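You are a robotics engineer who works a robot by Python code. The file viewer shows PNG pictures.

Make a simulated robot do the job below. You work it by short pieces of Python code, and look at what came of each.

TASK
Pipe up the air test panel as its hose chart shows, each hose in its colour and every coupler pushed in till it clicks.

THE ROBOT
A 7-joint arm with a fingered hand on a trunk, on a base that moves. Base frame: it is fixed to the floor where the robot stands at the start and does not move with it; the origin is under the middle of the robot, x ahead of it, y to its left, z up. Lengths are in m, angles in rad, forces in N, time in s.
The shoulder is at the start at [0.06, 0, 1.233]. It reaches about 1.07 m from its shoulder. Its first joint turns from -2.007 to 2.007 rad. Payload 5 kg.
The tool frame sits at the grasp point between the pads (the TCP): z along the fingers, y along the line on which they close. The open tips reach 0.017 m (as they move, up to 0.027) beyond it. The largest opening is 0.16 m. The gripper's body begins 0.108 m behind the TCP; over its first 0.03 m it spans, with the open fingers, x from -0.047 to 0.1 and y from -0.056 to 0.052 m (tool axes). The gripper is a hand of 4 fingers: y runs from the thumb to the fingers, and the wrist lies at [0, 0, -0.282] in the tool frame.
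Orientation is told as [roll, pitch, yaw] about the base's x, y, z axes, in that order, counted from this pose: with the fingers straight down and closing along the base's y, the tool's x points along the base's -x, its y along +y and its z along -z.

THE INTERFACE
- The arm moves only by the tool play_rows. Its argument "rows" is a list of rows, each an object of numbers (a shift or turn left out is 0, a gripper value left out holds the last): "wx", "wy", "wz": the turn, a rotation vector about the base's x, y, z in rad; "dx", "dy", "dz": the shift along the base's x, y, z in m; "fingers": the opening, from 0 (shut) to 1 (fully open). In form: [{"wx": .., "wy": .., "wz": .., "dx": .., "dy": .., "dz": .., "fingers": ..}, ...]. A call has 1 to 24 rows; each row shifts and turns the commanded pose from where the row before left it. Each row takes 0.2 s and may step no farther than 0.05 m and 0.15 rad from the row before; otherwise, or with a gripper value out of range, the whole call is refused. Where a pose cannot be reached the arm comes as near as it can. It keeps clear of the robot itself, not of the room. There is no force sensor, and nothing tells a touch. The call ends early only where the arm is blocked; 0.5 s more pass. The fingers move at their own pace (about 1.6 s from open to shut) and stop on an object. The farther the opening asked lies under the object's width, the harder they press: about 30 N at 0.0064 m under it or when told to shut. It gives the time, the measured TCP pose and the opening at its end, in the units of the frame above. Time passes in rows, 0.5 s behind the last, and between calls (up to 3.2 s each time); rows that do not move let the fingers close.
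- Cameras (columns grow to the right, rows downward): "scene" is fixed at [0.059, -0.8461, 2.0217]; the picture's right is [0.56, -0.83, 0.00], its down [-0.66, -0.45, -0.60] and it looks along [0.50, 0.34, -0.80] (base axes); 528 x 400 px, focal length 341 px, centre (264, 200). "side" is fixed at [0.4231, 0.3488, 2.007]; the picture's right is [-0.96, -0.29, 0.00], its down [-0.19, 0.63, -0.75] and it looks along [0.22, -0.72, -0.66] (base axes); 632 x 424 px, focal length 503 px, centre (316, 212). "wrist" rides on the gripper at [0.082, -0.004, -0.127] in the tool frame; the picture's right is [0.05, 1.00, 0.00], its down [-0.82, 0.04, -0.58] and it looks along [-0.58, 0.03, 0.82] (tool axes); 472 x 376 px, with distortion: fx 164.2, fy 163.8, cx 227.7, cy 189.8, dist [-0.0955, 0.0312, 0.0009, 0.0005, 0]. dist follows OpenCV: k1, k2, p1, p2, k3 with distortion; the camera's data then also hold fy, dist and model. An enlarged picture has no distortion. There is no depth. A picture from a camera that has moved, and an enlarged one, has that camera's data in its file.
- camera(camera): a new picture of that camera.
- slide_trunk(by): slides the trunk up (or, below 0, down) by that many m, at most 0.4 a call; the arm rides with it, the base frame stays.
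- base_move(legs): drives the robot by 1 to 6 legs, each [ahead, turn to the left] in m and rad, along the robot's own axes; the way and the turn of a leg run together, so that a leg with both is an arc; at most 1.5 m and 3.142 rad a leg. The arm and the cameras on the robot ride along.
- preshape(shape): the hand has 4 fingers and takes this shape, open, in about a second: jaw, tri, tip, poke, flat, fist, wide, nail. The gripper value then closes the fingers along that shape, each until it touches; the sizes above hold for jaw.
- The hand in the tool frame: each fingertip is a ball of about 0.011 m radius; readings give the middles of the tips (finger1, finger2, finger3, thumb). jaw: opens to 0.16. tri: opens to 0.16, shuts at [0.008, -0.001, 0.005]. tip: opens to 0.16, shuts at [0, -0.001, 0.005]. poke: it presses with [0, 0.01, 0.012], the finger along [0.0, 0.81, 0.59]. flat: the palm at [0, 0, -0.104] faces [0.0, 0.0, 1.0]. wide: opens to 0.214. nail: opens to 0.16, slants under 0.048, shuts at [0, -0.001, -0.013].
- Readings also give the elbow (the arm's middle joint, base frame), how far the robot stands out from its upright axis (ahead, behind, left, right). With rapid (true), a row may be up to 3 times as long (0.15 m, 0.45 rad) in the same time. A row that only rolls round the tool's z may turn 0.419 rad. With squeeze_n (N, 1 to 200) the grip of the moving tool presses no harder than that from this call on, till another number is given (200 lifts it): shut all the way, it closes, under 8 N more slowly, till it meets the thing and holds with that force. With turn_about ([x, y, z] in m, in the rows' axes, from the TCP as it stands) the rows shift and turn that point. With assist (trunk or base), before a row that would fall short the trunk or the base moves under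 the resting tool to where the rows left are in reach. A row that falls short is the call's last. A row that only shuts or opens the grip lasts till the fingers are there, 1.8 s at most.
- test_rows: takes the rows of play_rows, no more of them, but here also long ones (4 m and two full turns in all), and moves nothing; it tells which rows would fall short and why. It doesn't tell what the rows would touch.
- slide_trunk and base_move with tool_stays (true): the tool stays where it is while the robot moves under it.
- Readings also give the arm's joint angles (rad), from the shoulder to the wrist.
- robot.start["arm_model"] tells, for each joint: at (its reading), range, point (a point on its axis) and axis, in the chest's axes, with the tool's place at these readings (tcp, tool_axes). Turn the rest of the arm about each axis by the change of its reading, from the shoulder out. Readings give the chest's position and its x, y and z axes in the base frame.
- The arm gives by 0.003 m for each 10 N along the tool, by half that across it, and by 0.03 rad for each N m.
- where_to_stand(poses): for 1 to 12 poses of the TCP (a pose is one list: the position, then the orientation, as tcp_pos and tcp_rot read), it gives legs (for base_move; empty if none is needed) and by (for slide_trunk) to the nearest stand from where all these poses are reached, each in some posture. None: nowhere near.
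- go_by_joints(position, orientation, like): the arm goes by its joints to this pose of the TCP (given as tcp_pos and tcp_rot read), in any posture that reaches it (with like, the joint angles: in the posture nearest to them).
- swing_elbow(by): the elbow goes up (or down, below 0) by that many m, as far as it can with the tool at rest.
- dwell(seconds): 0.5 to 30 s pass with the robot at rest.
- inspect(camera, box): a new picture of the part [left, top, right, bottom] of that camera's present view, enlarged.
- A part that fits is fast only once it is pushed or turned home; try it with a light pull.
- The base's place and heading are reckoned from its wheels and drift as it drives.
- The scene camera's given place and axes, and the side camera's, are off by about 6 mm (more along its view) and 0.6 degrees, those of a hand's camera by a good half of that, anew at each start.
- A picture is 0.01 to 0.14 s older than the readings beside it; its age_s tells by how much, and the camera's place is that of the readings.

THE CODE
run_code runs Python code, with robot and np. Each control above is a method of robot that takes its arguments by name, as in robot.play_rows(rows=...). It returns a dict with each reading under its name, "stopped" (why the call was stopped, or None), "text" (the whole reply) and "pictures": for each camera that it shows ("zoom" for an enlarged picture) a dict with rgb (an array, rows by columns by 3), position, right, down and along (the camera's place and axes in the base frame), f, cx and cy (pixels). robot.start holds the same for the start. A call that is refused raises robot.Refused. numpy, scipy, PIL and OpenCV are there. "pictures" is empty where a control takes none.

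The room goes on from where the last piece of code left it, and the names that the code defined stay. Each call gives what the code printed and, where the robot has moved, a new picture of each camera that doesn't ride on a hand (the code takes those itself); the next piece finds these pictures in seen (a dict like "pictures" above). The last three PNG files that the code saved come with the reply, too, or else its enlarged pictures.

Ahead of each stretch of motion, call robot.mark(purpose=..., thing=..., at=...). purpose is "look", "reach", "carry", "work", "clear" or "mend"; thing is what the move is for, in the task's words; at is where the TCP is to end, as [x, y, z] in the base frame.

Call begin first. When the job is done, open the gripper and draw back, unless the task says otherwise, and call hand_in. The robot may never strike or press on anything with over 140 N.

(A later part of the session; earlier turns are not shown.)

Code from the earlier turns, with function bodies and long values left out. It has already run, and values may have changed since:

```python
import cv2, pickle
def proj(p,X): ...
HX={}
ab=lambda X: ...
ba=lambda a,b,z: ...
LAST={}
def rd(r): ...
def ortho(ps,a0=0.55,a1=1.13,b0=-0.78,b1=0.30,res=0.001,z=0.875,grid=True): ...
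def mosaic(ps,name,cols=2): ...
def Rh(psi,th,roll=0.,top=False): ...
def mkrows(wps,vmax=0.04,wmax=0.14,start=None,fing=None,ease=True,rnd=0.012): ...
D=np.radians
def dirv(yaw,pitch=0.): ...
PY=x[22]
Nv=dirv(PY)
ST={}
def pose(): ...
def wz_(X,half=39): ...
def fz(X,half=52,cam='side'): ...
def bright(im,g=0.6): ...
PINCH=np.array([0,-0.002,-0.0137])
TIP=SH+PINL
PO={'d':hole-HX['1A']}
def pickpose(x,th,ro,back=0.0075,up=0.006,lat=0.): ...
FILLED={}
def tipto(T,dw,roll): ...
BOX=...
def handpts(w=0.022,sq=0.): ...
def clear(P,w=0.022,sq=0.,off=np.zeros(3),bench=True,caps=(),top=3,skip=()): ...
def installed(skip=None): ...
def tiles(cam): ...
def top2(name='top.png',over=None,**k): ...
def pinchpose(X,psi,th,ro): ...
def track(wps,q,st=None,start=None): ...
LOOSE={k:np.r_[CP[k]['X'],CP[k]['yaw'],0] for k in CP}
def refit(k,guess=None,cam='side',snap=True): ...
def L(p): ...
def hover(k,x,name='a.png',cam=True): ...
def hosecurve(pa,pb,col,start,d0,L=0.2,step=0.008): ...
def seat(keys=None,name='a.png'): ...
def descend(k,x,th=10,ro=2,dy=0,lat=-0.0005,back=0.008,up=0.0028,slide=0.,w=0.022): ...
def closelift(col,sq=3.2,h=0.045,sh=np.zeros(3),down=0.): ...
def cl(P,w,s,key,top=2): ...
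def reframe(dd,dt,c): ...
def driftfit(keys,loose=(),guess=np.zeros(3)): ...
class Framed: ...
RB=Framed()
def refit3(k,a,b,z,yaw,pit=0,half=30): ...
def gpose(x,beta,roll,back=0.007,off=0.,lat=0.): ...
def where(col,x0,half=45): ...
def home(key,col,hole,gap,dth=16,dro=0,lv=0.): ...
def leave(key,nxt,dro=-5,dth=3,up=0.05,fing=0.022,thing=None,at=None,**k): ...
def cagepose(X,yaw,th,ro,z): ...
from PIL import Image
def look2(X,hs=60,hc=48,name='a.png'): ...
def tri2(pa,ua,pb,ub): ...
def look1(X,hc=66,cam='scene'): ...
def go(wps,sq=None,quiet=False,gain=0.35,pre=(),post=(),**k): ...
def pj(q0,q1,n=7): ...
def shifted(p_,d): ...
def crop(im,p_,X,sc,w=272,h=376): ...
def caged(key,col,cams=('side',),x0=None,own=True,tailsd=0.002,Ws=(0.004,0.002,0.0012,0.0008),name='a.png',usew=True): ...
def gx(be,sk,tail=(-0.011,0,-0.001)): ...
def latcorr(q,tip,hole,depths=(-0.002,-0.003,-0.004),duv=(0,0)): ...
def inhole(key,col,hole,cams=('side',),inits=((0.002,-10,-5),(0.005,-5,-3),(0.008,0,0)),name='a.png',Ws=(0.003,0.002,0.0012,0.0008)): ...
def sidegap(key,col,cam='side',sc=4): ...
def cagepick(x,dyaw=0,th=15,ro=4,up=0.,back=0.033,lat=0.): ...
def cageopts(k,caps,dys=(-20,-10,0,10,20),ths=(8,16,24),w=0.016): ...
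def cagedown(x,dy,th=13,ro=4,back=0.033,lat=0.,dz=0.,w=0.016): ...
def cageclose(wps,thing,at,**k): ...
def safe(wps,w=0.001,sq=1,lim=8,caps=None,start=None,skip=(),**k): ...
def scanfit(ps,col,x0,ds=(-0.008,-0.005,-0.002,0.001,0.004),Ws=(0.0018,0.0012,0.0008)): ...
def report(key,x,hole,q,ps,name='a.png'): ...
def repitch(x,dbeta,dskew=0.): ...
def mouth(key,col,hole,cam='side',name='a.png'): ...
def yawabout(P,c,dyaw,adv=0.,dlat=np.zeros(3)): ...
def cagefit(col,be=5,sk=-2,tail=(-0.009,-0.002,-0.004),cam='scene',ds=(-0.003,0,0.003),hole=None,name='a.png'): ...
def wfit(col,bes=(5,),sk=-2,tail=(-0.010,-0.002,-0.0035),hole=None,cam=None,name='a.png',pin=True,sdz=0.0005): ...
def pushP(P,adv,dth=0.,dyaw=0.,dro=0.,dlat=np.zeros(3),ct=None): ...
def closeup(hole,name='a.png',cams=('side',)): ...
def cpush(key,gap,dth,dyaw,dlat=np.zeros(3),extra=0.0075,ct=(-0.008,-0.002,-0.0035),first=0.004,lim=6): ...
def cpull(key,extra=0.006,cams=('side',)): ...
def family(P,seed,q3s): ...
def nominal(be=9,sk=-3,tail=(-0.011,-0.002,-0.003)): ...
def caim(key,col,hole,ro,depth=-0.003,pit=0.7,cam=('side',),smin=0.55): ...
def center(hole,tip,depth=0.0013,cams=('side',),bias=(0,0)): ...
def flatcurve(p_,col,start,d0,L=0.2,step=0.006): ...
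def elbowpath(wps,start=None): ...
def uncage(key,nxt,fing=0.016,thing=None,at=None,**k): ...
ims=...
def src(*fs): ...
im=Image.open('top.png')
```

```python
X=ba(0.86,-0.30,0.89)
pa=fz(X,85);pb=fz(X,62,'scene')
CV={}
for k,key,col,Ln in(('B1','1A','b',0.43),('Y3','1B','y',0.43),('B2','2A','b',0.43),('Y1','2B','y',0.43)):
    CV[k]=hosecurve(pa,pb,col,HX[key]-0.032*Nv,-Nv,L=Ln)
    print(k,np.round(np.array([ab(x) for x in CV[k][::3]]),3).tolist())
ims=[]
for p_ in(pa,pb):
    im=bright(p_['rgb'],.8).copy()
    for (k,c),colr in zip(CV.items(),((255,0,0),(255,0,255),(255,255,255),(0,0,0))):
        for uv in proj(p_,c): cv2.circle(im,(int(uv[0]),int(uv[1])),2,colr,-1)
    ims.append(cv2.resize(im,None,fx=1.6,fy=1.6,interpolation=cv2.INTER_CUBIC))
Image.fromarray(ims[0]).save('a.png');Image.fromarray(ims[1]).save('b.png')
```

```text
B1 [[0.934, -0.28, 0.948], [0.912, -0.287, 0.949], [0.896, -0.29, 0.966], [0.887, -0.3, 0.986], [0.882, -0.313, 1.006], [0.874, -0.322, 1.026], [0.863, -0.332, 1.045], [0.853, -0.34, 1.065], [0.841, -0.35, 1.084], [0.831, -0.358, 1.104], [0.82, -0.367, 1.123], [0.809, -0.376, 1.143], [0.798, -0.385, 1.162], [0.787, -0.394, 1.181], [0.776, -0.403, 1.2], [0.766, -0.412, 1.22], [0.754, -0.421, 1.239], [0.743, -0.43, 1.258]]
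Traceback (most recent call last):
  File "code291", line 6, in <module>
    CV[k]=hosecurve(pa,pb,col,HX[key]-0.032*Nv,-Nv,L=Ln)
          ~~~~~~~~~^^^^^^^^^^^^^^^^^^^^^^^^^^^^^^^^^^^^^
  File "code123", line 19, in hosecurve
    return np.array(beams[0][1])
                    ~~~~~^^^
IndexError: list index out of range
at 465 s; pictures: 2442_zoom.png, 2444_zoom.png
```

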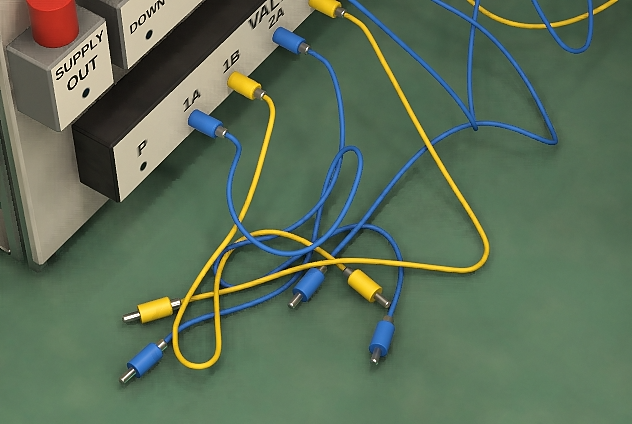

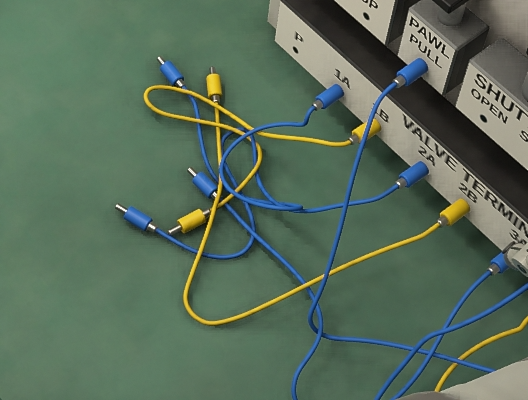

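```python
X=ba(0.86,-0.24,0.875);pa=fz(X,62);pb=fz(X,50,'scene')
def rays(p_,uv):
    uv=np.asarray(uv,float);d=np.array(p_['along'])+((uv[:,0]-p_['cx'])/p_['f'])[:,None]*np.array(p_['right'])+((uv[:,1]-p_['cy'])/p_['f'])[:,None]*np.array(p_['down']);return d/np.linalg.norm(d,axis=1)[:,None]
def dens(P,st=3):
    from scipy.interpolate import CubicSpline
    P=np.array(P,float);s=np.r_[0,np.cumsum(np.linalg.norm(np.diff(P,axis=0),axis=1))];return CubicSpline(s,P)(np.arange(0,s[-1],st))
def dtw3(pa,pb,A,B,sc=2):
    A=dens(A)/sc;B=dens(B)/sc;da=rays(pa,A);db=rays(pb,B);oa=np.array(pa['position']);ob=np.array(pb['position'])
    n=np.cross(da[:,None],db[None]);C=np.abs(n@(ob-oa))/np.linalg.norm(n,axis=2)+0.0005
    Dm=np.full((len(A)+1,len(B)+1),1e9);Dm[0,0]=0
    for i in range(len(A)):
        for j in range(len(B)): Dm[i+1,j+1]=C[i,j]+min(Dm[i,j],Dm[i,j+1]+0.0003,Dm[i+1,j]+0.0003)
    i,j=len(A),len(B);out=[]
    while i>0 and j>0:
        a,b=da[i-1],db[j-1];M=2*np.eye(3)-np.outer(a,a)-np.outer(b,b);out.append(np.linalg.solve(M,(np.eye(3)-np.outer(a,a))@oa+(np.eye(3)-np.outer(b,b))@ob))
        k=np.argmin([Dm[i-1,j-1],Dm[i-1,j]+0.0003,Dm[i,j-1]+0.0003]);i,j=(i-1,j-1) if k==0 else (i-1,j) if k==1 else (i,j-1)
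    from scipy.ndimage import gaussian_filter1d
    O=gaussian_filter1d(np.array(out[::-1]),3,axis=0,mode='nearest');s=np.r_[0,np.cumsum(np.linalg.norm(np.diff(O,axis=0),axis=1))];t=np.arange(0,s[-1],0.008)
    return np.stack([np.interp(t,s,O[:,k]) for k in range(3)],1)
PL={'B1':([(510,42),(540,70),(535,110),(518,170),(522,250),(545,295),(590,340),(660,370),(720,365),(790,320),(840,240),(872,160),(876,105),(850,80),(820,95),(797,150),(772,220),(757,290),(742,360),(720,415),(680,455),(600,500),(490,535),(400,563),(350,605)],
 [(755,250),(742,275),(728,290),(680,293),(620,302),(570,330),(538,370),(530,410),(545,445),(590,475),(650,490),(700,494),(727,497),(700,502),(650,496),(600,485),(560,462),(520,430),(495,395),(478,340),(468,270),(455,225),(437,200)]),
 'Y3':([(632,0),(600,150),(550,275),(490,365),(430,450),(385,525),(368,600),(385,660),(435,680),(480,655),(486,590),(483,480),(495,400),(530,345),(580,318),(630,310),(700,325),(770,362),(830,412)],
 [(820,339),(760,333),(690,325),(630,315),(570,285),(500,237),(440,208),(385,200),(350,210),(342,232),(365,257),(430,277),(520,295),(580,318),(615,345),(622,375),(595,425),(550,470),(500,508)]),
 'B2':([(826,0),(822,110),(800,180),(760,245),(690,297),(620,327),(530,350),(492,378),(478,415),(492,450),(530,462),(600,440),(680,397),(760,342),(820,305),(880,295),(940,315),(980,370),(987,440),(960,538)],
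 [(900,480),(830,490),(770,500),(720,505),(670,490),(630,450),(612,400),(608,340),(592,307),(560,308),(537,335),(535,385),(560,440),(592,490),(607,545),(595,592),(560,617),(510,618),(440,595),(368,553)]),
 'Y1':([(1022,0),(1100,135),(1180,260),(1220,340),(1215,385),(1170,415),(1080,410),(950,395),(850,388),(770,397),(680,420),(570,452),(470,483),(385,502)],
 [(830,643),(720,697),(600,753),(520,780),(470,772),(441,730),(448,675),(475,600),(505,520),(520,470),(525,410),(522,340),(518,280),(515,240)])}
CV={}
for k,(A,B) in PL.items():
    CV[k]=dtw3(pa,pb,A,B);print(k,np.round(np.array([ab(x) for x in CV[k][::3]]),3).tolist())
```

```text
B1 [[0.932, -0.281, 0.948], [0.925, -0.278, 0.928], [0.92, -0.262, 0.912], [0.904, -0.247, 0.905], [0.882, -0.241, 0.899], [0.86, -0.246, 0.893], [0.845, -0.264, 0.891], [0.837, -0.279, 0.902], [0.834, -0.295, 0.914], [0.838, -0.316, 0.925], [0.85, -0.334, 0.93], [0.868, -0.339, 0.916], [0.872, -0.329, 0.895], [0.871, -0.313, 0.877], [0.863, -0.293, 0.868], [0.853, -0.272, 0.87], [0.848, -0.252, 0.871], [0.854, -0.235, 0.865], [0.862, -0.213, 0.867], [0.875, -0.193, 0.869], [0.887, -0.172, 0.872]]
Y3 [[0.925, -0.32, 0.939], [0.912, -0.303, 0.941], [0.904, -0.284, 0.93], [0.899, -0.265, 0.916], [0.899, -0.245, 0.902], [0.903, -0.227, 0.887], [0.905, -0.206, 0.876], [0.902, -0.182, 0.874], [0.893, -0.16, 0.877], [0.879, -0.142, 0.879], [0.857, -0.136, 0.882], [0.851, -0.155, 0.878], [0.866, -0.174, 0.874], [0.881, -0.192, 0.874], [0.895, -0.212, 0.872], [0.906, -0.233, 0.868], [0.899, -0.248, 0.881], [0.884, -0.266, 0.882], [0.861, -0.273, 0.881], [0.838, -0.275, 0.877]]
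B2 [[0.907, -0.375, 0.913], [0.889, -0.363, 0.923], [0.874, -0.348, 0.917], [0.867, -0.331, 0.902], [0.862, -0.308, 0.897], [0.872, -0.298, 0.878], [0.877, -0.275, 0.879], [0.891, -0.256, 0.878], [0.904, -0.236, 0.876], [0.9, -0.217, 0.869], [0.88, -0.223, 0.864], [0.866, -0.241, 0.87], [0.859, -0.264, 0.87], [0.855, -0.287, 0.867], [0.844, -0.307, 0.872], [0.826, -0.321, 0.869], [0.803, -0.316, 0.866], [0.787, -0.299, 0.868], [0.776, -0.278, 0.87]]
Y1 [[0.852, -0.406, 0.909], [0.831, -0.397, 0.903], [0.811, -0.389, 0.892], [0.791, -0.381, 0.883], [0.77, -0.372, 0.874], [0.75, -0.361, 0.868], [0.742, -0.339, 0.867], [0.754, -0.32, 0.87], [0.774, -0.307, 0.875], [0.794, -0.295, 0.877], [0.815, -0.282, 0.879], [0.834, -0.268, 0.878], [0.851, -0.252, 0.874], [0.866, -0.233, 0.872], [0.881, -0.214, 0.87], [0.896, -0.195, 0.869]]
at 465 s; pictures: 2446_zoom.png, 2448_zoom.png
```

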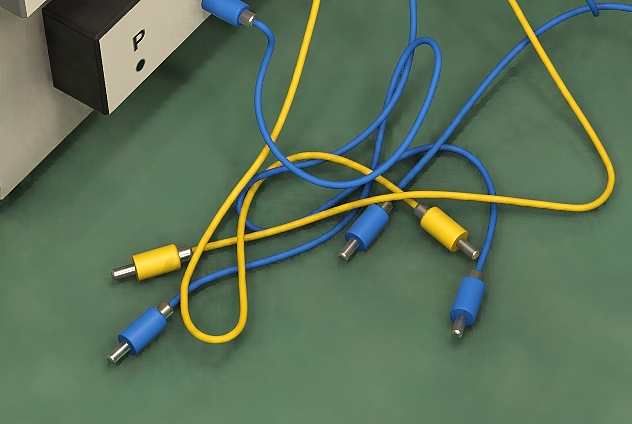

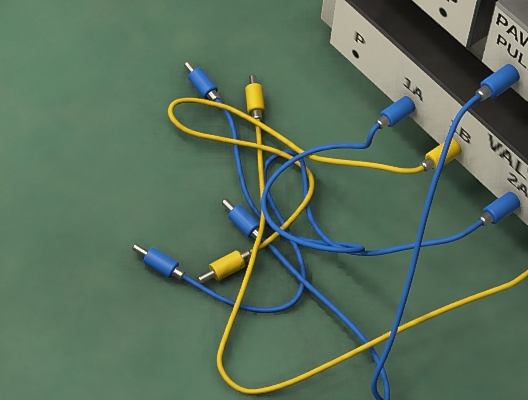

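```python
def ccaps(k):
    x=LOOSE[k];d=dirv(x[3],x[4]);return [(k,x[:3]-0.005*d,x[:3]+0.005*d,0.007),(k+'pin',x[:3]+0.01*d,x[:3]+0.021*d,0.003),(k+'tail',x[:3]-0.017*d,x[:3]-0.01*d,0.004)]
def cvcaps(ks): return [(k,CV[k][i],CV[k][i+1],0.0023) for k in ks for i in range(len(CV[k])-1)]
for k in('B1a','Y1a','B3b','Y3b','B2b'): refit(k,snap=False)
caps=cvcaps(CV)+ccaps('Y1a')+installed()
x=LOOSE['B1a']
for back in(0.004,0,-0.004):
  for dy in(-10,0,10):
    y=x.copy();y[3]+=D(dy)
    print(back,dy,[(th,[(float(a),b,c) for a,b,c in clear(pickpose(y,th,3,back,0.0035),0.022,0,caps=caps,bench=False,top=2)]) for th in(10,20)])
# room at P with the upper row filled
F0=dict(FILLED)
for extra in((),('UP',),('UP','DOWN')):
    for k in extra: FILLED[k]='b'
    for be in(14,22,30):
        nominal(be,-2);print(extra,be,[(ro,cl(tipto(HX['P']+PO['d']+0.012*Nv,dirv(PY,0),D(ro)),0.001,1,'P',1)) for ro in(4,12)])
FILLED.clear();FILLED.update(F0)
```

```text
B1a side [ 0.8954 -0.1256] 86.2 80 0.3
Y1a side [ 0.9176 -0.1646] 60.7 81 0.7
B3b side [ 0.8369 -0.2479] 90.6 81 0.31
Y3b side [ 0.8014 -0.2705] 170.6 80 0.28
B2b side [ 0.7635 -0.2376] 108.3 80 0.18
0.004 -10 [(10, [(-5.0, 'thumb', 'Y1apin'), (0.7, 'finger', 'Y3')]), (20, [(-5.5, 'thumb', 'Y1apin'), (0.5, 'finger', 'Y3')])]
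0.004 0 [(10, [(-4.4, 'finger', 'Y3'), (-4.4, 'finger', 'Y3')]), (20, [(-4.7, 'finger', 'Y3'), (-4.7, 'finger', 'Y3')])]
0.004 10 [(10, [(-10.7, 'finger', 'Y3'), (-10.7, 'finger', 'Y3')]), (20, [(-11.9, 'wrist', 'lift'), (-11.7, 'finger', 'Y3')])]
0 -10 [(10, [(-1.7, 'thumb', 'Y1apin'), (4.5, 'finger', 'Y3')]), (20, [(-2.2, 'thumb', 'Y1apin'), (4.3, 'finger', 'Y3')])]
0 0 [(10, [(-0.7, 'finger', 'Y3'), (-0.7, 'finger', 'Y3')]), (20, [(-1.2, 'finger', 'Y3'), (-1.0, 'finger', 'Y3')])]
0 10 [(10, [(-7.4, 'finger', 'Y3'), (-7.1, 'finger', 'Y3')]), (20, [(-11.5, 'wrist', 'lift'), (-10.0, 'wrist', 'supply')])]
-0.004 -10 [(10, [(2.0, 'thumb', 'Y1apin'), (8.4, 'finger', 'Y3')]), (20, [(1.4, 'thumb', 'Y1apin'), (8.1, 'finger', 'Y3')])]
-0.004 0 [(10, [(1.8, 'wrist', 'knob'), (2.7, 'finger', 'Y3')]), (20, [(1.8, 'finger', 'Y3'), (1.8, 'finger', 'Y3')])]
-0.004 10 [(10, [(-5.6, 'wrist', 'knob'), (-4.0, 'finger', 'Y3')]), (20, [(-10.7, 'wrist', 'lift'), (-10.4, 'wrist', 'supply')])]
() 14 [(4, [(7.4, 'thumb', '1A')]), (12, [(5.0, 'thumb', '1A')])]
() 22 [(4, [(7.9, 'thumb', '1A')]), (12, [(6.1, 'thumb', '1A')])]
() 30 [(4, [(8.3, 'thumb', '1A')]), (12, [(7.2, 'thumb', '1A')])]
('UP',) 14 [(4, [(7.4, 'thumb', '1A')]), (12, [(-2.2, 'palm', 'UP')])]
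('UP',) 22 [(4, [(7.9, 'thumb', '1A')]), (12, [(6.1, 'thumb', '1A')])]
('UP',) 30 [(4, [(8.3, 'thumb', '1A')]), (12, [(7.2, 'thumb', '1A')])]
('UP', 'DOWN') 14 [(4, [(-3.9, 'palm', 'DOWN')]), (12, [(-9.4, 'palm', 'DOWN')])]
('UP', 'DOWN') 22 [(4, [(4.5, 'palm', 'DOWN')]), (12, [(6.1, 'thumb', '1A')])]
('UP', 'DOWN') 30 [(4, [(8.3, 'thumb', '1A')]), (12, [(7.2, 'thumb', '1A')])]
at 465 s; pictures: 2454_zoom.png, 2456_zoom.png, 2458_zoom.png
```

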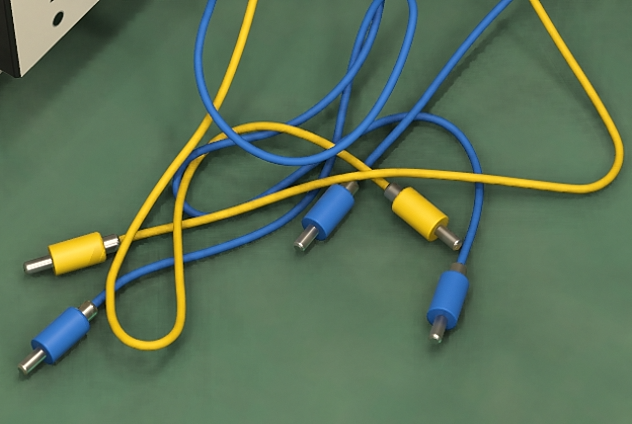

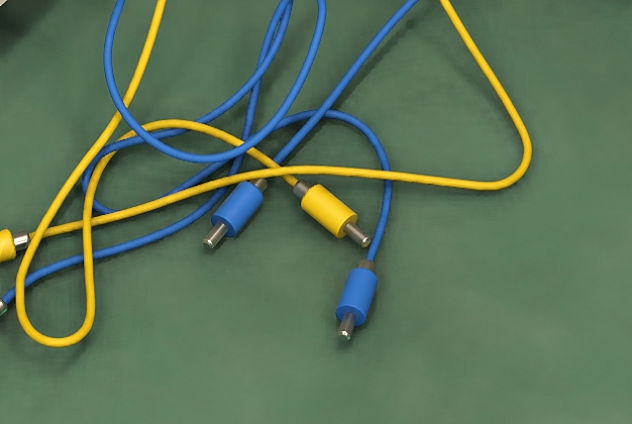

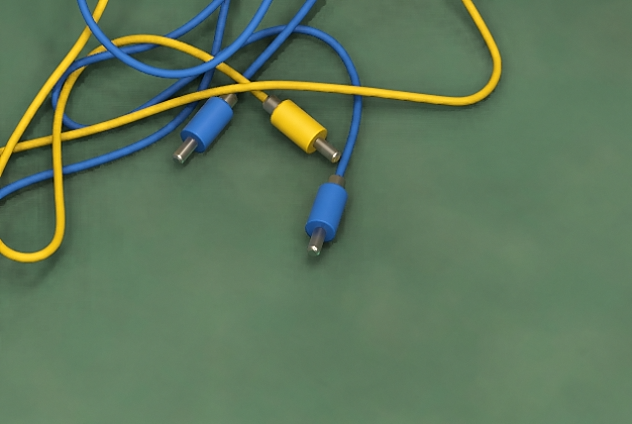

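```python
def cboth(P,w,caps,sq=0):
    a=clear(P,w,sq,caps=installed(),bench=False,top=1)[0]
    B0=dict(BOX);BOX.clear();b=clear(P,w,sq,caps=caps,bench=False,top=1)[0];c=clear(P,w,sq,caps=(),bench=True,top=1,skip=('thumb','finger'))[0];BOX.update(B0)
    return [(float(t[0]),t[1],t[2]) for t in(a,b,c)]
x=LOOSE['B1a']
for dy in(-15,-8):
  for th in(-15,-8,0,10,25):
    y=x.copy();y[3]+=D(dy);print(dy,th,cboth(pickpose(y,th,4,-0.003,0.0035),0.022,caps))
print()
x=LOOSE['Y1a'];caps2=cvcaps(['Y3','B2'])
for dy in(-20,-10,0):
  for th in(10,20,30):
    y=x.copy();y[3]+=D(dy);print(dy,th,cboth(pickpose(y,th,4,-0.002,0.0035),0.022,caps2))
```

```text
-15 -15 [(28.0, 'thumb', 'plate'), (-1.0, 'thumb', 'Y1apin'), (3.0, 'front', 'bench')]
-15 -8 [(8.9, 'wrist', 'supply'), (-1.4, 'thumb', 'Y1apin'), (6.7, 'front', 'bench')]
-15 0 [(-0.2, 'wrist', 'supply'), (-1.8, 'thumb', 'Y1apin'), (10.8, 'front', 'bench')]
-15 10 [(9.3, 'wrist', 'knob'), (-2.4, 'thumb', 'Y1apin'), (5.6, 'rear', 'bench')]
-15 25 [(21.1, 'thumb', 'terminal'), (-3.3, 'thumb', 'Y1apin'), (-1.9, 'rear', 'bench')]
-8 -15 [(29.1, 'thumb', 'plate'), (3.0, 'thumb', 'Y1apin'), (3.0, 'front', 'bench')]
-8 -8 [(13.8, 'wrist', 'supply'), (2.8, 'thumb', 'Y1apin'), (6.7, 'front', 'bench')]
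-8 0 [(0.2, 'wrist', 'supply'), (2.5, 'thumb', 'Y1apin'), (10.8, 'front', 'bench')]
-8 10 [(3.6, 'wrist', 'knob'), (2.1, 'thumb', 'Y1apin'), (5.6, 'rear', 'bench')]
-8 25 [(16.7, 'wrist', 'lift'), (1.3, 'thumb', 'Y1apin'), (-1.9, 'rear', 'bench')]

-20 10 [(-4.4, 'palm', 'terminal'), (0.9, 'finger', 'Y3'), (5.6, 'rear', 'bench')]
-20 20 [(9.1, 'thumb', 'terminal'), (-0.4, 'finger', 'Y3'), (0.5, 'rear', 'bench')]
-20 30 [(16.6, 'thumb', 'terminal'), (-1.5, 'finger', 'Y3'), (-4.3, 'rear', 'bench')]
-10 10 [(-4.8, 'thumb', 'terminal'), (-6.2, 'finger', 'Y3'), (5.6, 'rear', 'bench')]
-10 20 [(2.4, 'thumb', 'terminal'), (-7.5, 'finger', 'Y3'), (0.5, 'rear', 'bench')]
-10 30 [(8.8, 'thumb', 'terminal'), (-8.9, 'finger', 'Y3'), (-4.3, 'rear', 'bench')]
0 10 [(-11.9, 'thumb', 'terminal'), (-9.0, 'finger', 'Y3'), (5.6, 'rear', 'bench')]
0 20 [(-6.1, 'thumb', 'terminal'), (-9.6, 'finger', 'Y3'), (0.5, 'rear', 'bench')]
0 30 [(0.6, 'thumb', 'terminal'), (-10.1, 'finger', 'Y3'), (-4.3, 'rear', 'bench')]
at 465 s; pictures: none, as the robot has not moved
```

```python
x=LOOSE['B1a'].copy();x[:3]+=PO['d'];y=x.copy();y[3]+=D(-8)
HV=pickpose(y,-15,5,-0.003,0.05)
W=[pinchpose(ba(0.85,-0.60,1.125),8,18,14),pinchpose(ba(0.79,-0.38,1.11),38,8,8),pinchpose(ba(0.84,-0.15,1.0),68,-11,5),HV]
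p,R=pose();P1=(p-0.022*R[:,2]-0.002*Nv,R,0.012)
print(safe([P1]+W,w=0.022,sq=0,caps=installed('FREE')+cvcaps(CV)));elbowpath([P1]+W)
# the drag that follows
W2=[pickpose(y,-15,5,-0.003,0.0035),pinchpose(ba(0.875,-0.05,0.877),85,-8,5),pinchpose(ba(0.83,0.03,0.876),100,0,5)]
print(track([P1]+W+W2,np.array(LAST['joint angles']),start=pose()))
top2(a0=0.55,a1=1.2,b0=-0.3,b1=0.4,res=0.0012)
```

```text
clear 87 [(13.5, 86, 'palm', 'supply'), (28.6, 86, 'thumb', 'plate'), (29.8, 0, 'front', 'cse'), (29.9, 0, 'palm', 'cg')]
track [-0.12  1.2   0.71  1.14 -1.31  1.58 -2.61] (np.float64(0.0), np.float64(0.4), np.float64(0.13))
20 rows: every row is in reach
True
elbow b min -0.632 end [ 0.66 -0.29  1.34]
(array([-0.1954,  1.253 ,  0.8307,  1.2695, -1.2384,  1.272 , -2.6273]), np.float64(0.0), np.float64(0.37), np.float64(0.13))
at 465 s; pictures: scene, side, top.png
```

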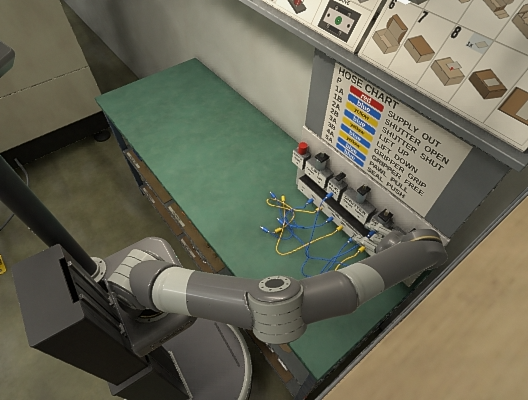

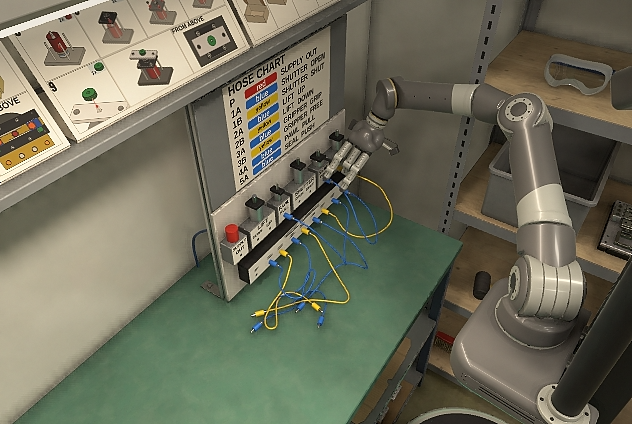

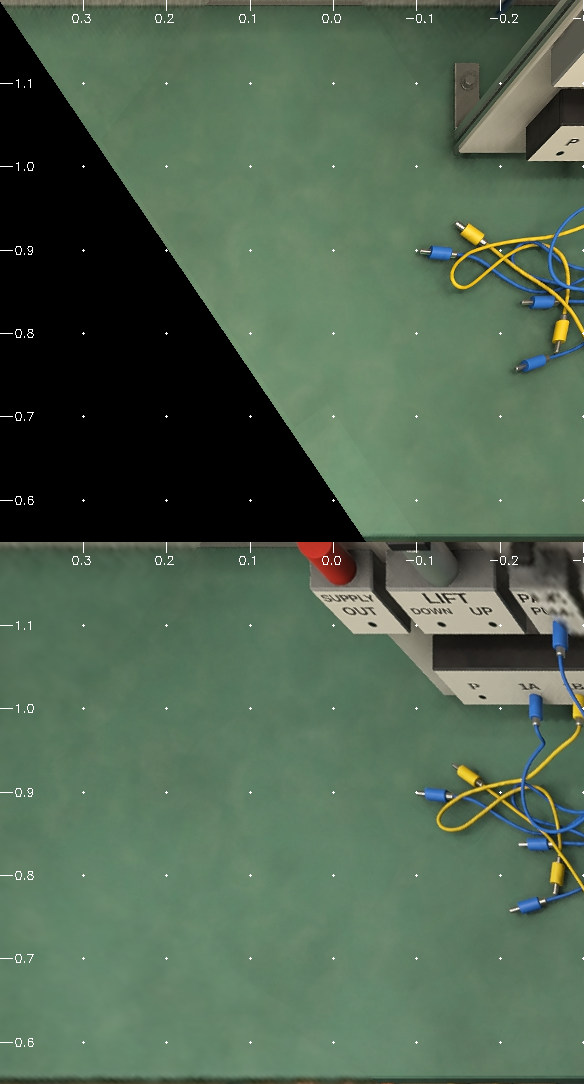

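```python
HV=pickpose(y,-15,5,-0.003,0.04);HV=(HV[0]+ba(-0.006,0.014,0),HV[1])
W[-1]=HV
ok=uncage('FREE',W,fing=0.022,thing='blue hose from 1A (its loose coupler)',at=pickpose(y,-15,5,-0.003,0.0035)[0]) if False else None
p,R=pose();P1=(p-0.022*R[:,2]-0.002*Nv,R,0.012);RB.mark(purpose='clear',thing='hose in socket FREE',at=L(W[0][0]))
assert safe([P1]+W,w=0.022,sq=0,caps=installed('FREE'))
rows,_=mkrows([P1],start=pose(),fing=0.016,ease=False)
rd(RB.play_rows(rows=[dict(fingers=0.1,dx=float(0.001*Nv[0]),dy=float(0.001*Nv[1])),dict(dx=float(-0.001*Nv[0]),dy=float(-0.001*Nv[1]))]+rows,squeeze_n=30));ST['cmd']=P1[:2]
RB.mark(purpose='reach',thing='loose coupler of the blue 1A hose',at=L(pickpose(y,-15,5,-0.003,0.0035)[0]))
go(W,fing=0.022,post=[{}])
seat(['FREE','PUSH','3B'],'b.png')
x,im=hover('B1a',x);Image.fromarray(im).save('a.png')
```

```text
clear 88 [(27.4, 86, 'palm', 'supply'), (29.8, 0, 'front', 'cse'), (30.0, 0, 'palm', 'cg'), (30.5, 0, 'front', 'shutter')]
track [-0.14  1.22  0.71  1.13 -1.31  1.57 -2.58] (np.float64(0.0), np.float64(0.42), np.float64(0.13))
21 rows: every row is in reach
rows 20 t 470.5 at [ 0.8879 -0.1106  0.8959] dev mm [1.9 3.2 0.6] [ 0.003  0.001 -0.001] w 0.0212 q [-0.134, 1.234, 0.747, 1.126, -1.356, 1.592, -2.571]
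FREE [(-0.1, 155, 0.3), (-0.3, 77, 0.65), (-1.2, 78, 0.18)]
PUSH [(0.2, 144, 0.43), (-0.2, 76, 0.42), (-0.5, 69, 0.48)]
3B [(0.3, 77, 0.47), (0.3, 77, 0.47), None]
hover fit [ 0.8948 -0.1258  0.8686] 82.6 78 0.47 shift [-1.9 -0.4 -0.2]
at 470 s; pictures: scene, side, b.png, a.png
```

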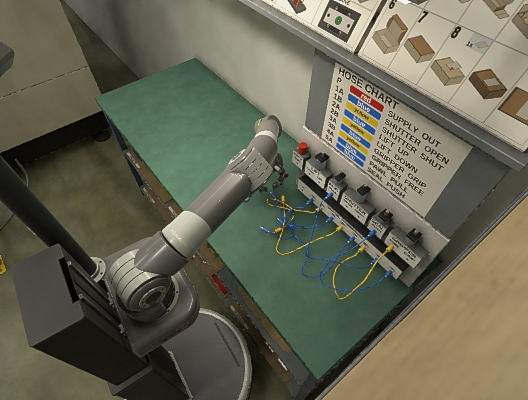

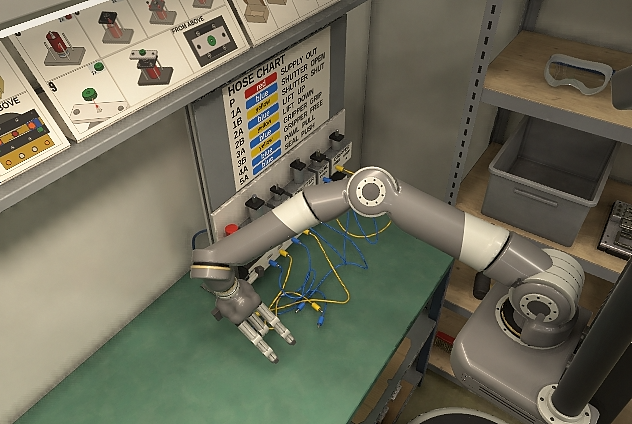

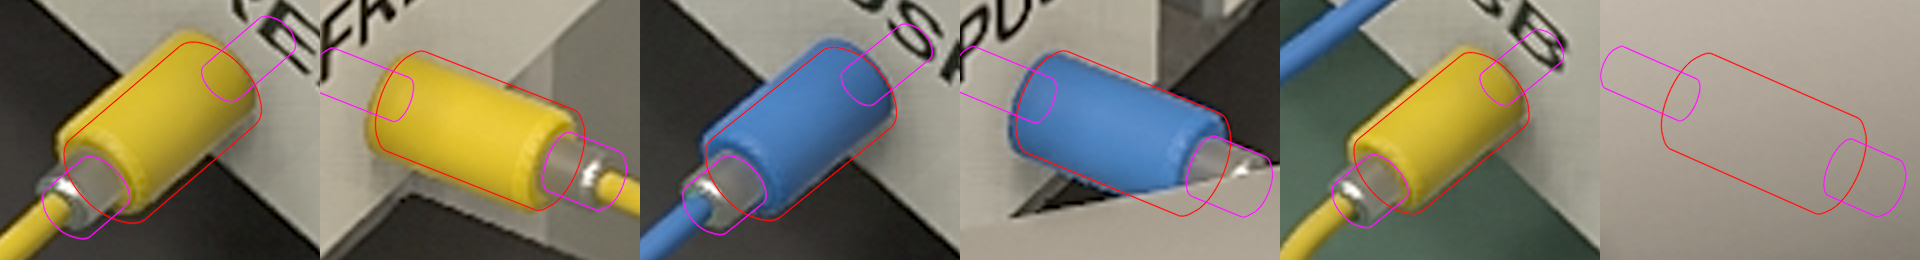

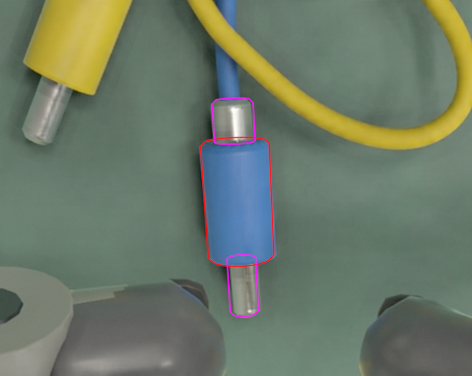

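```python
def pinchat(x,dy,th,ro,back=0.,z=0.8745,lat=-0.0005):
    d=dirv(x[3]);X=x[:3]-back*d+lat*np.cross([0,0,1],d);return pinchpose(np.r_[X[:2],z],np.degrees(x[3]-PY)+dy,th,ro)
x[3]=PY+D(84.5)
go([pinchat(x,-6,-15,5,-0.003,0.888)+(0.02,),pinchat(x,-6,-15,5,-0.003,0.8745)+(0.006,)],gain=0,fing=0.022)
q=wz_(x[:3],55);im1=bright(q['rgb'],.7)
rd(RB.play_rows(rows=[dict(fingers=0.0)],squeeze_n=4));print(LAST['width'])
RB.mark(purpose='carry',thing='loose end of the blue 1A hose, out of the pile',at=L(pinchpose(ba(0.83,0.03,0.877),100,0,5)[0]))
W2=[pinchpose(ba(0.893,-0.105,0.877),79,-15,5)+(0.008,),pinchpose(ba(0.868,-0.03,0.877),88,-7,5)+(0.014,)]
go(W2,sq=4,gain=0.1)
p,R=pose();q=wz_(p+R@PINCH,55);mosaic([im1,bright(q['rgb'],.7)],'c.png',2)
look2(ba(0.86,-0.20,0.875),75,55)
```

```text
rows 5 t 471.7 at [ 0.8918 -0.1257  0.8615] dev mm [ 0.1 -1.5  0.1] [0.003 0.    0.001] w 0.0213 q [-0.105, 1.283, 0.747, 1.136, -1.382, 1.538, -2.557]
0.0079
rows 10 t 475.3 at [ 0.8648 -0.0317  0.8636] dev mm [ 0.6 -0.9 -0.3] [0.002 0.002 0.004] w 0.0071 q [-0.148, 1.299, 0.85, 1.185, -1.375, 1.436, -2.55]
at 475 s; pictures: scene, side, c.png, a.png, b.png
```

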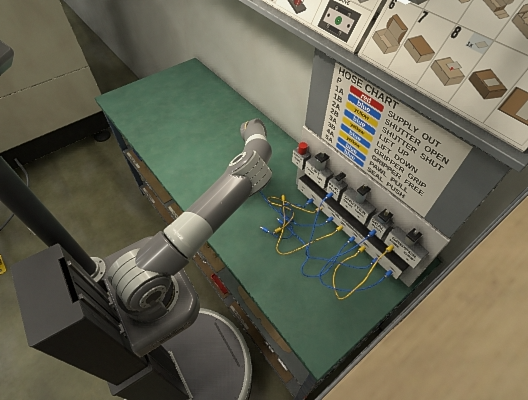

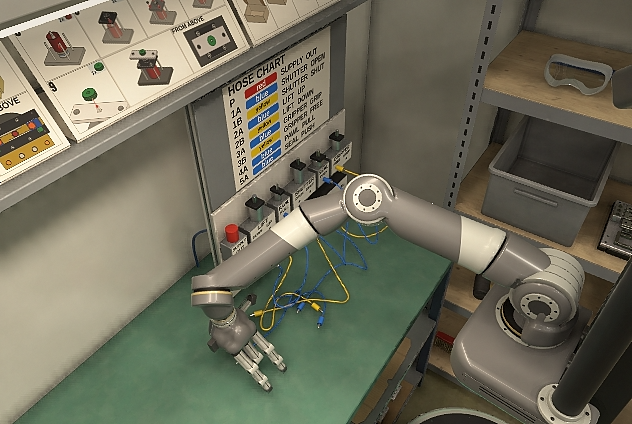

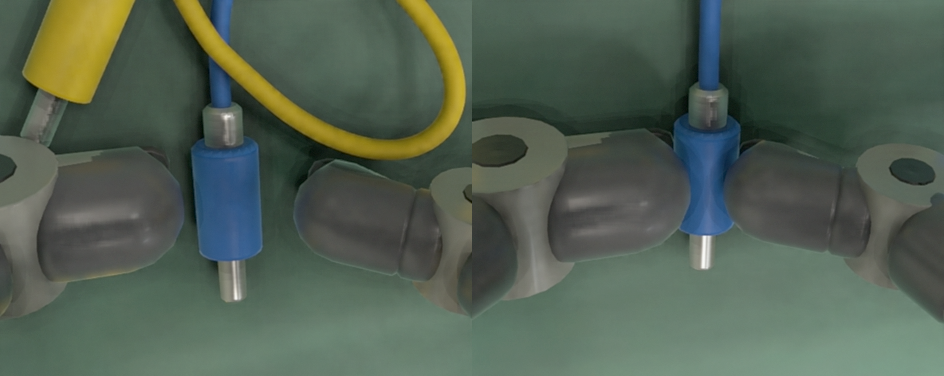

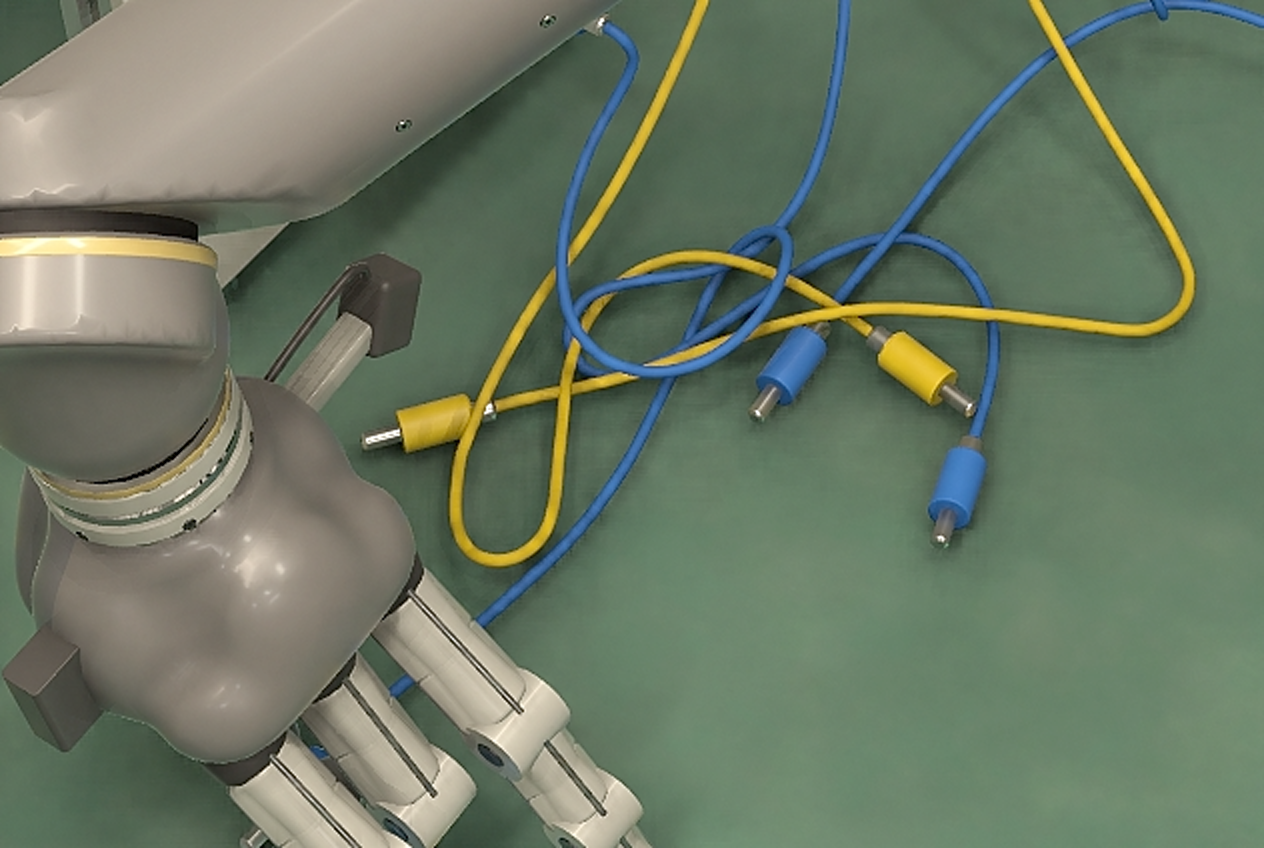

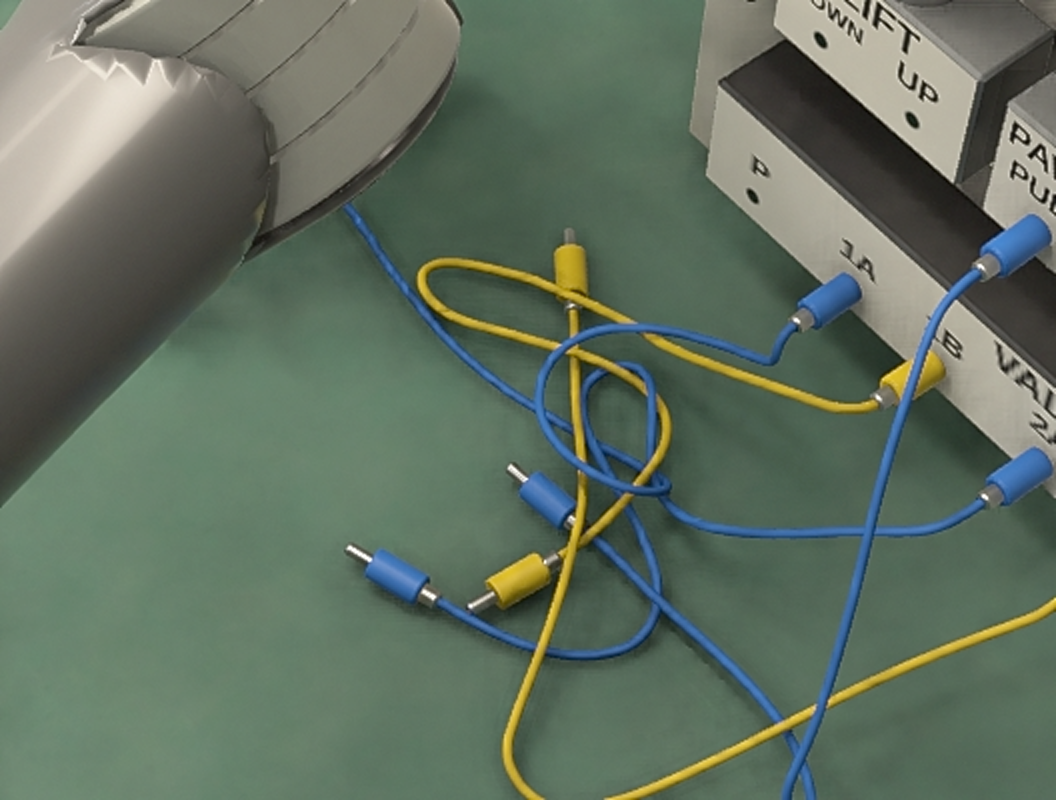

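```python
W2=[pinchpose(ba(0.845,-0.002,0.877),97,-2,5)+(0.014,),pinchpose(ba(0.82,0.018,0.876),100,3,5)+(0.012,)]
go(W2,sq=4,gain=0.1)
p,R=pose();q=wz_(p+R@PINCH,55);Image.fromarray(bright(q['rgb'],.7)).save('c.png')
look2(ba(0.86,-0.20,0.875),75,55)
```

```text
rows 7 t 477.1 at [0.8167 0.018  0.8626] dev mm [-0.1 -1.4  0.5] [-0.001 -0.002 -0.005] w 0.0066 q [-0.079, 1.285, 0.949, 1.379, -1.346, 1.248, -2.555]
at 478 s; pictures: scene, side, c.png, a.png, b.png
```

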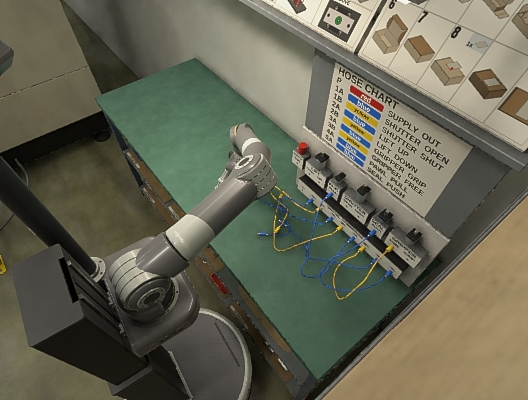

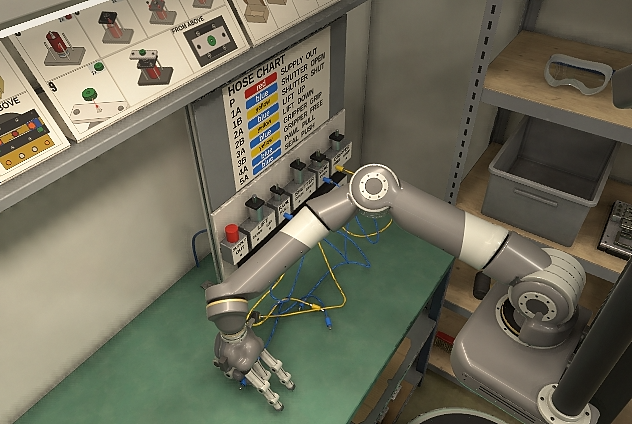

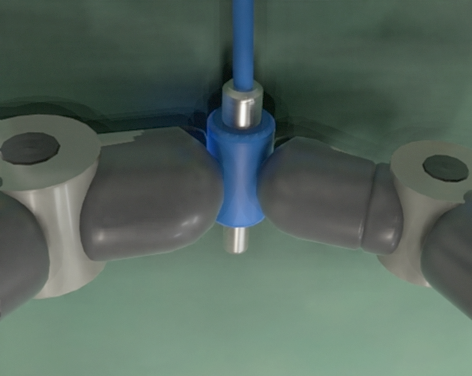

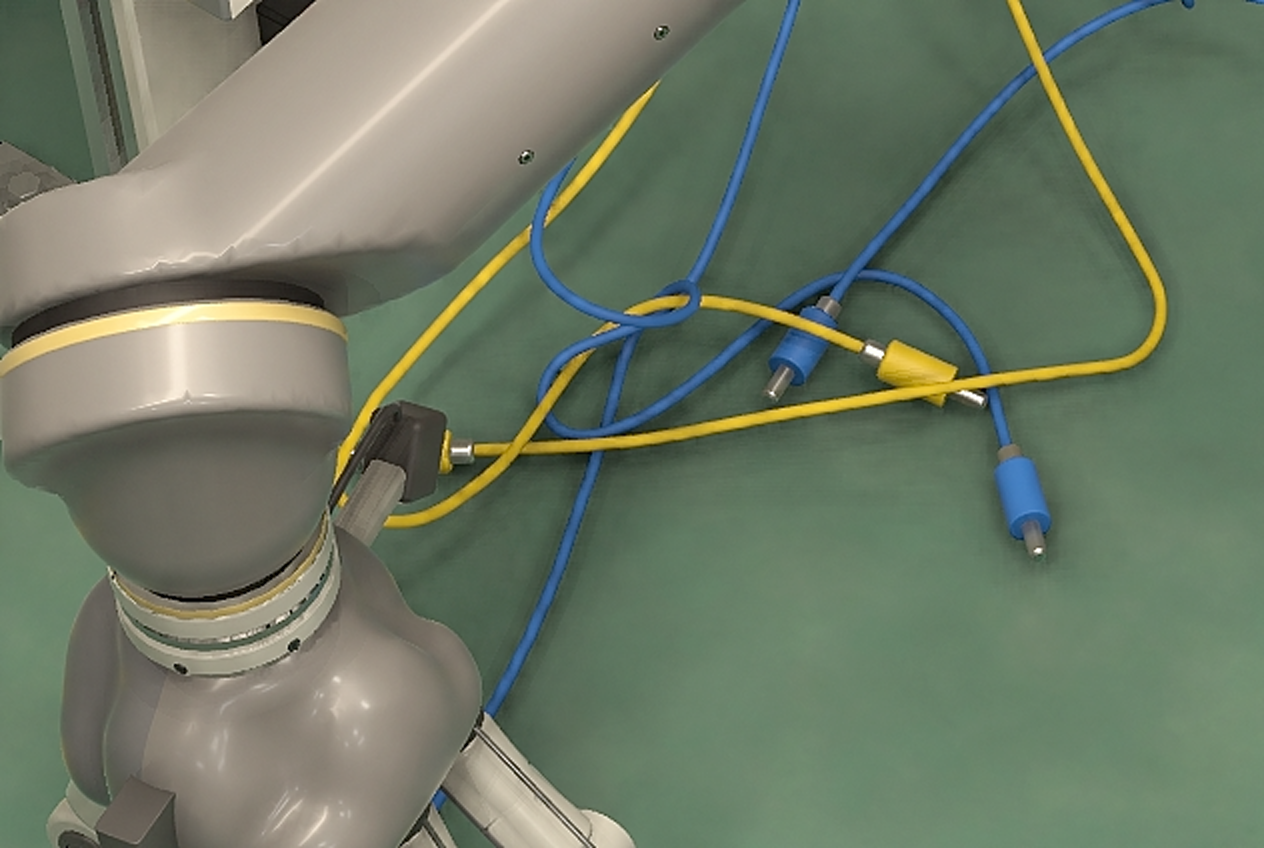

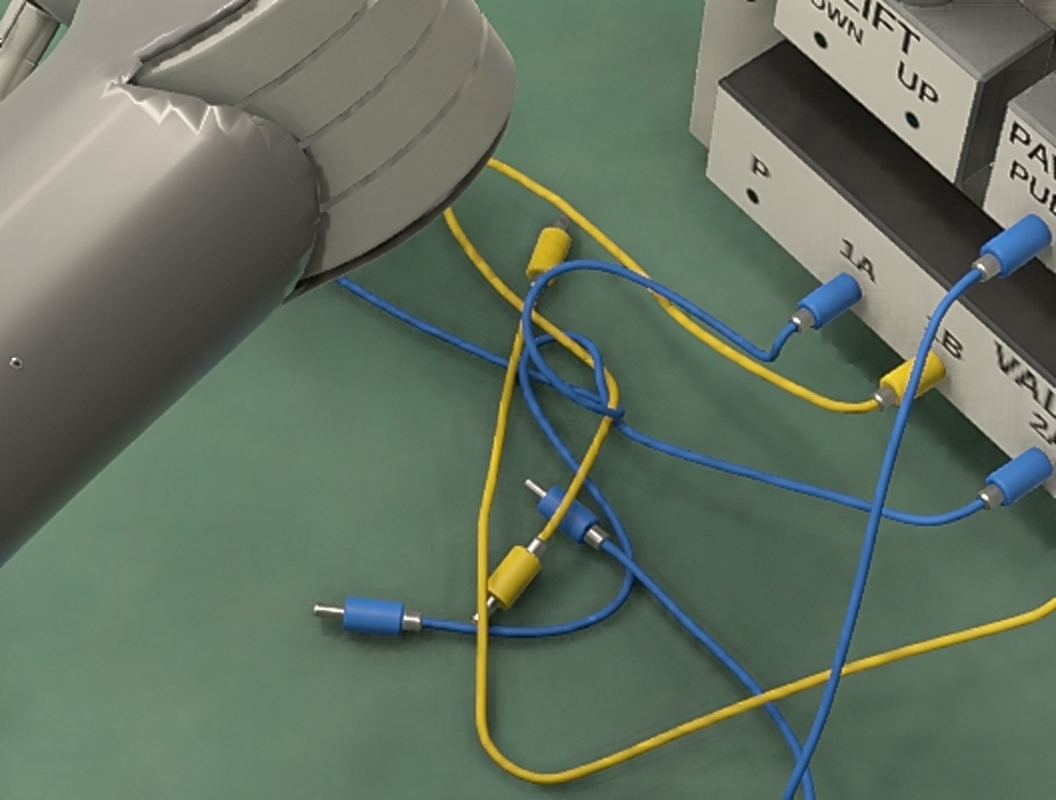

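```python
look2(ba(0.85,-0.25,0.875),62,50)
w_=RB.camera(camera='wrist')['pictures']['wrist'];Image.fromarray(cv2.resize(bright(w_['rgb'],.7),None,fx=2,fy=2,interpolation=cv2.INTER_CUBIC)).save('c.png')
for k in('B3b','Y3b','B2b','Y1a'): 
    refit(k);refit(k,cam='scene')
```

```text
B3b side [ 0.8382 -0.258 ] 93.9 66 0.39
B3b scene [ 0.8385 -0.2577] 94.8 66 0.45
Y3b side [ 0.8001 -0.2686] 182.1 73 0.46
Y3b scene [ 0.7998 -0.2661] 189.5 77 0.67
B2b side [ 0.7439 -0.2459] 132.4 79 0.78
B2b scene [ 0.7441 -0.2456] 132.5 70 0.24
Y1a side [ 0.9176 -0.1646] 75.4 3 0.94
Y1a scene [ 0.9212 -0.1511] 58.3 43 0.61
at 478 s; pictures: a.png, b.png, c.png
```

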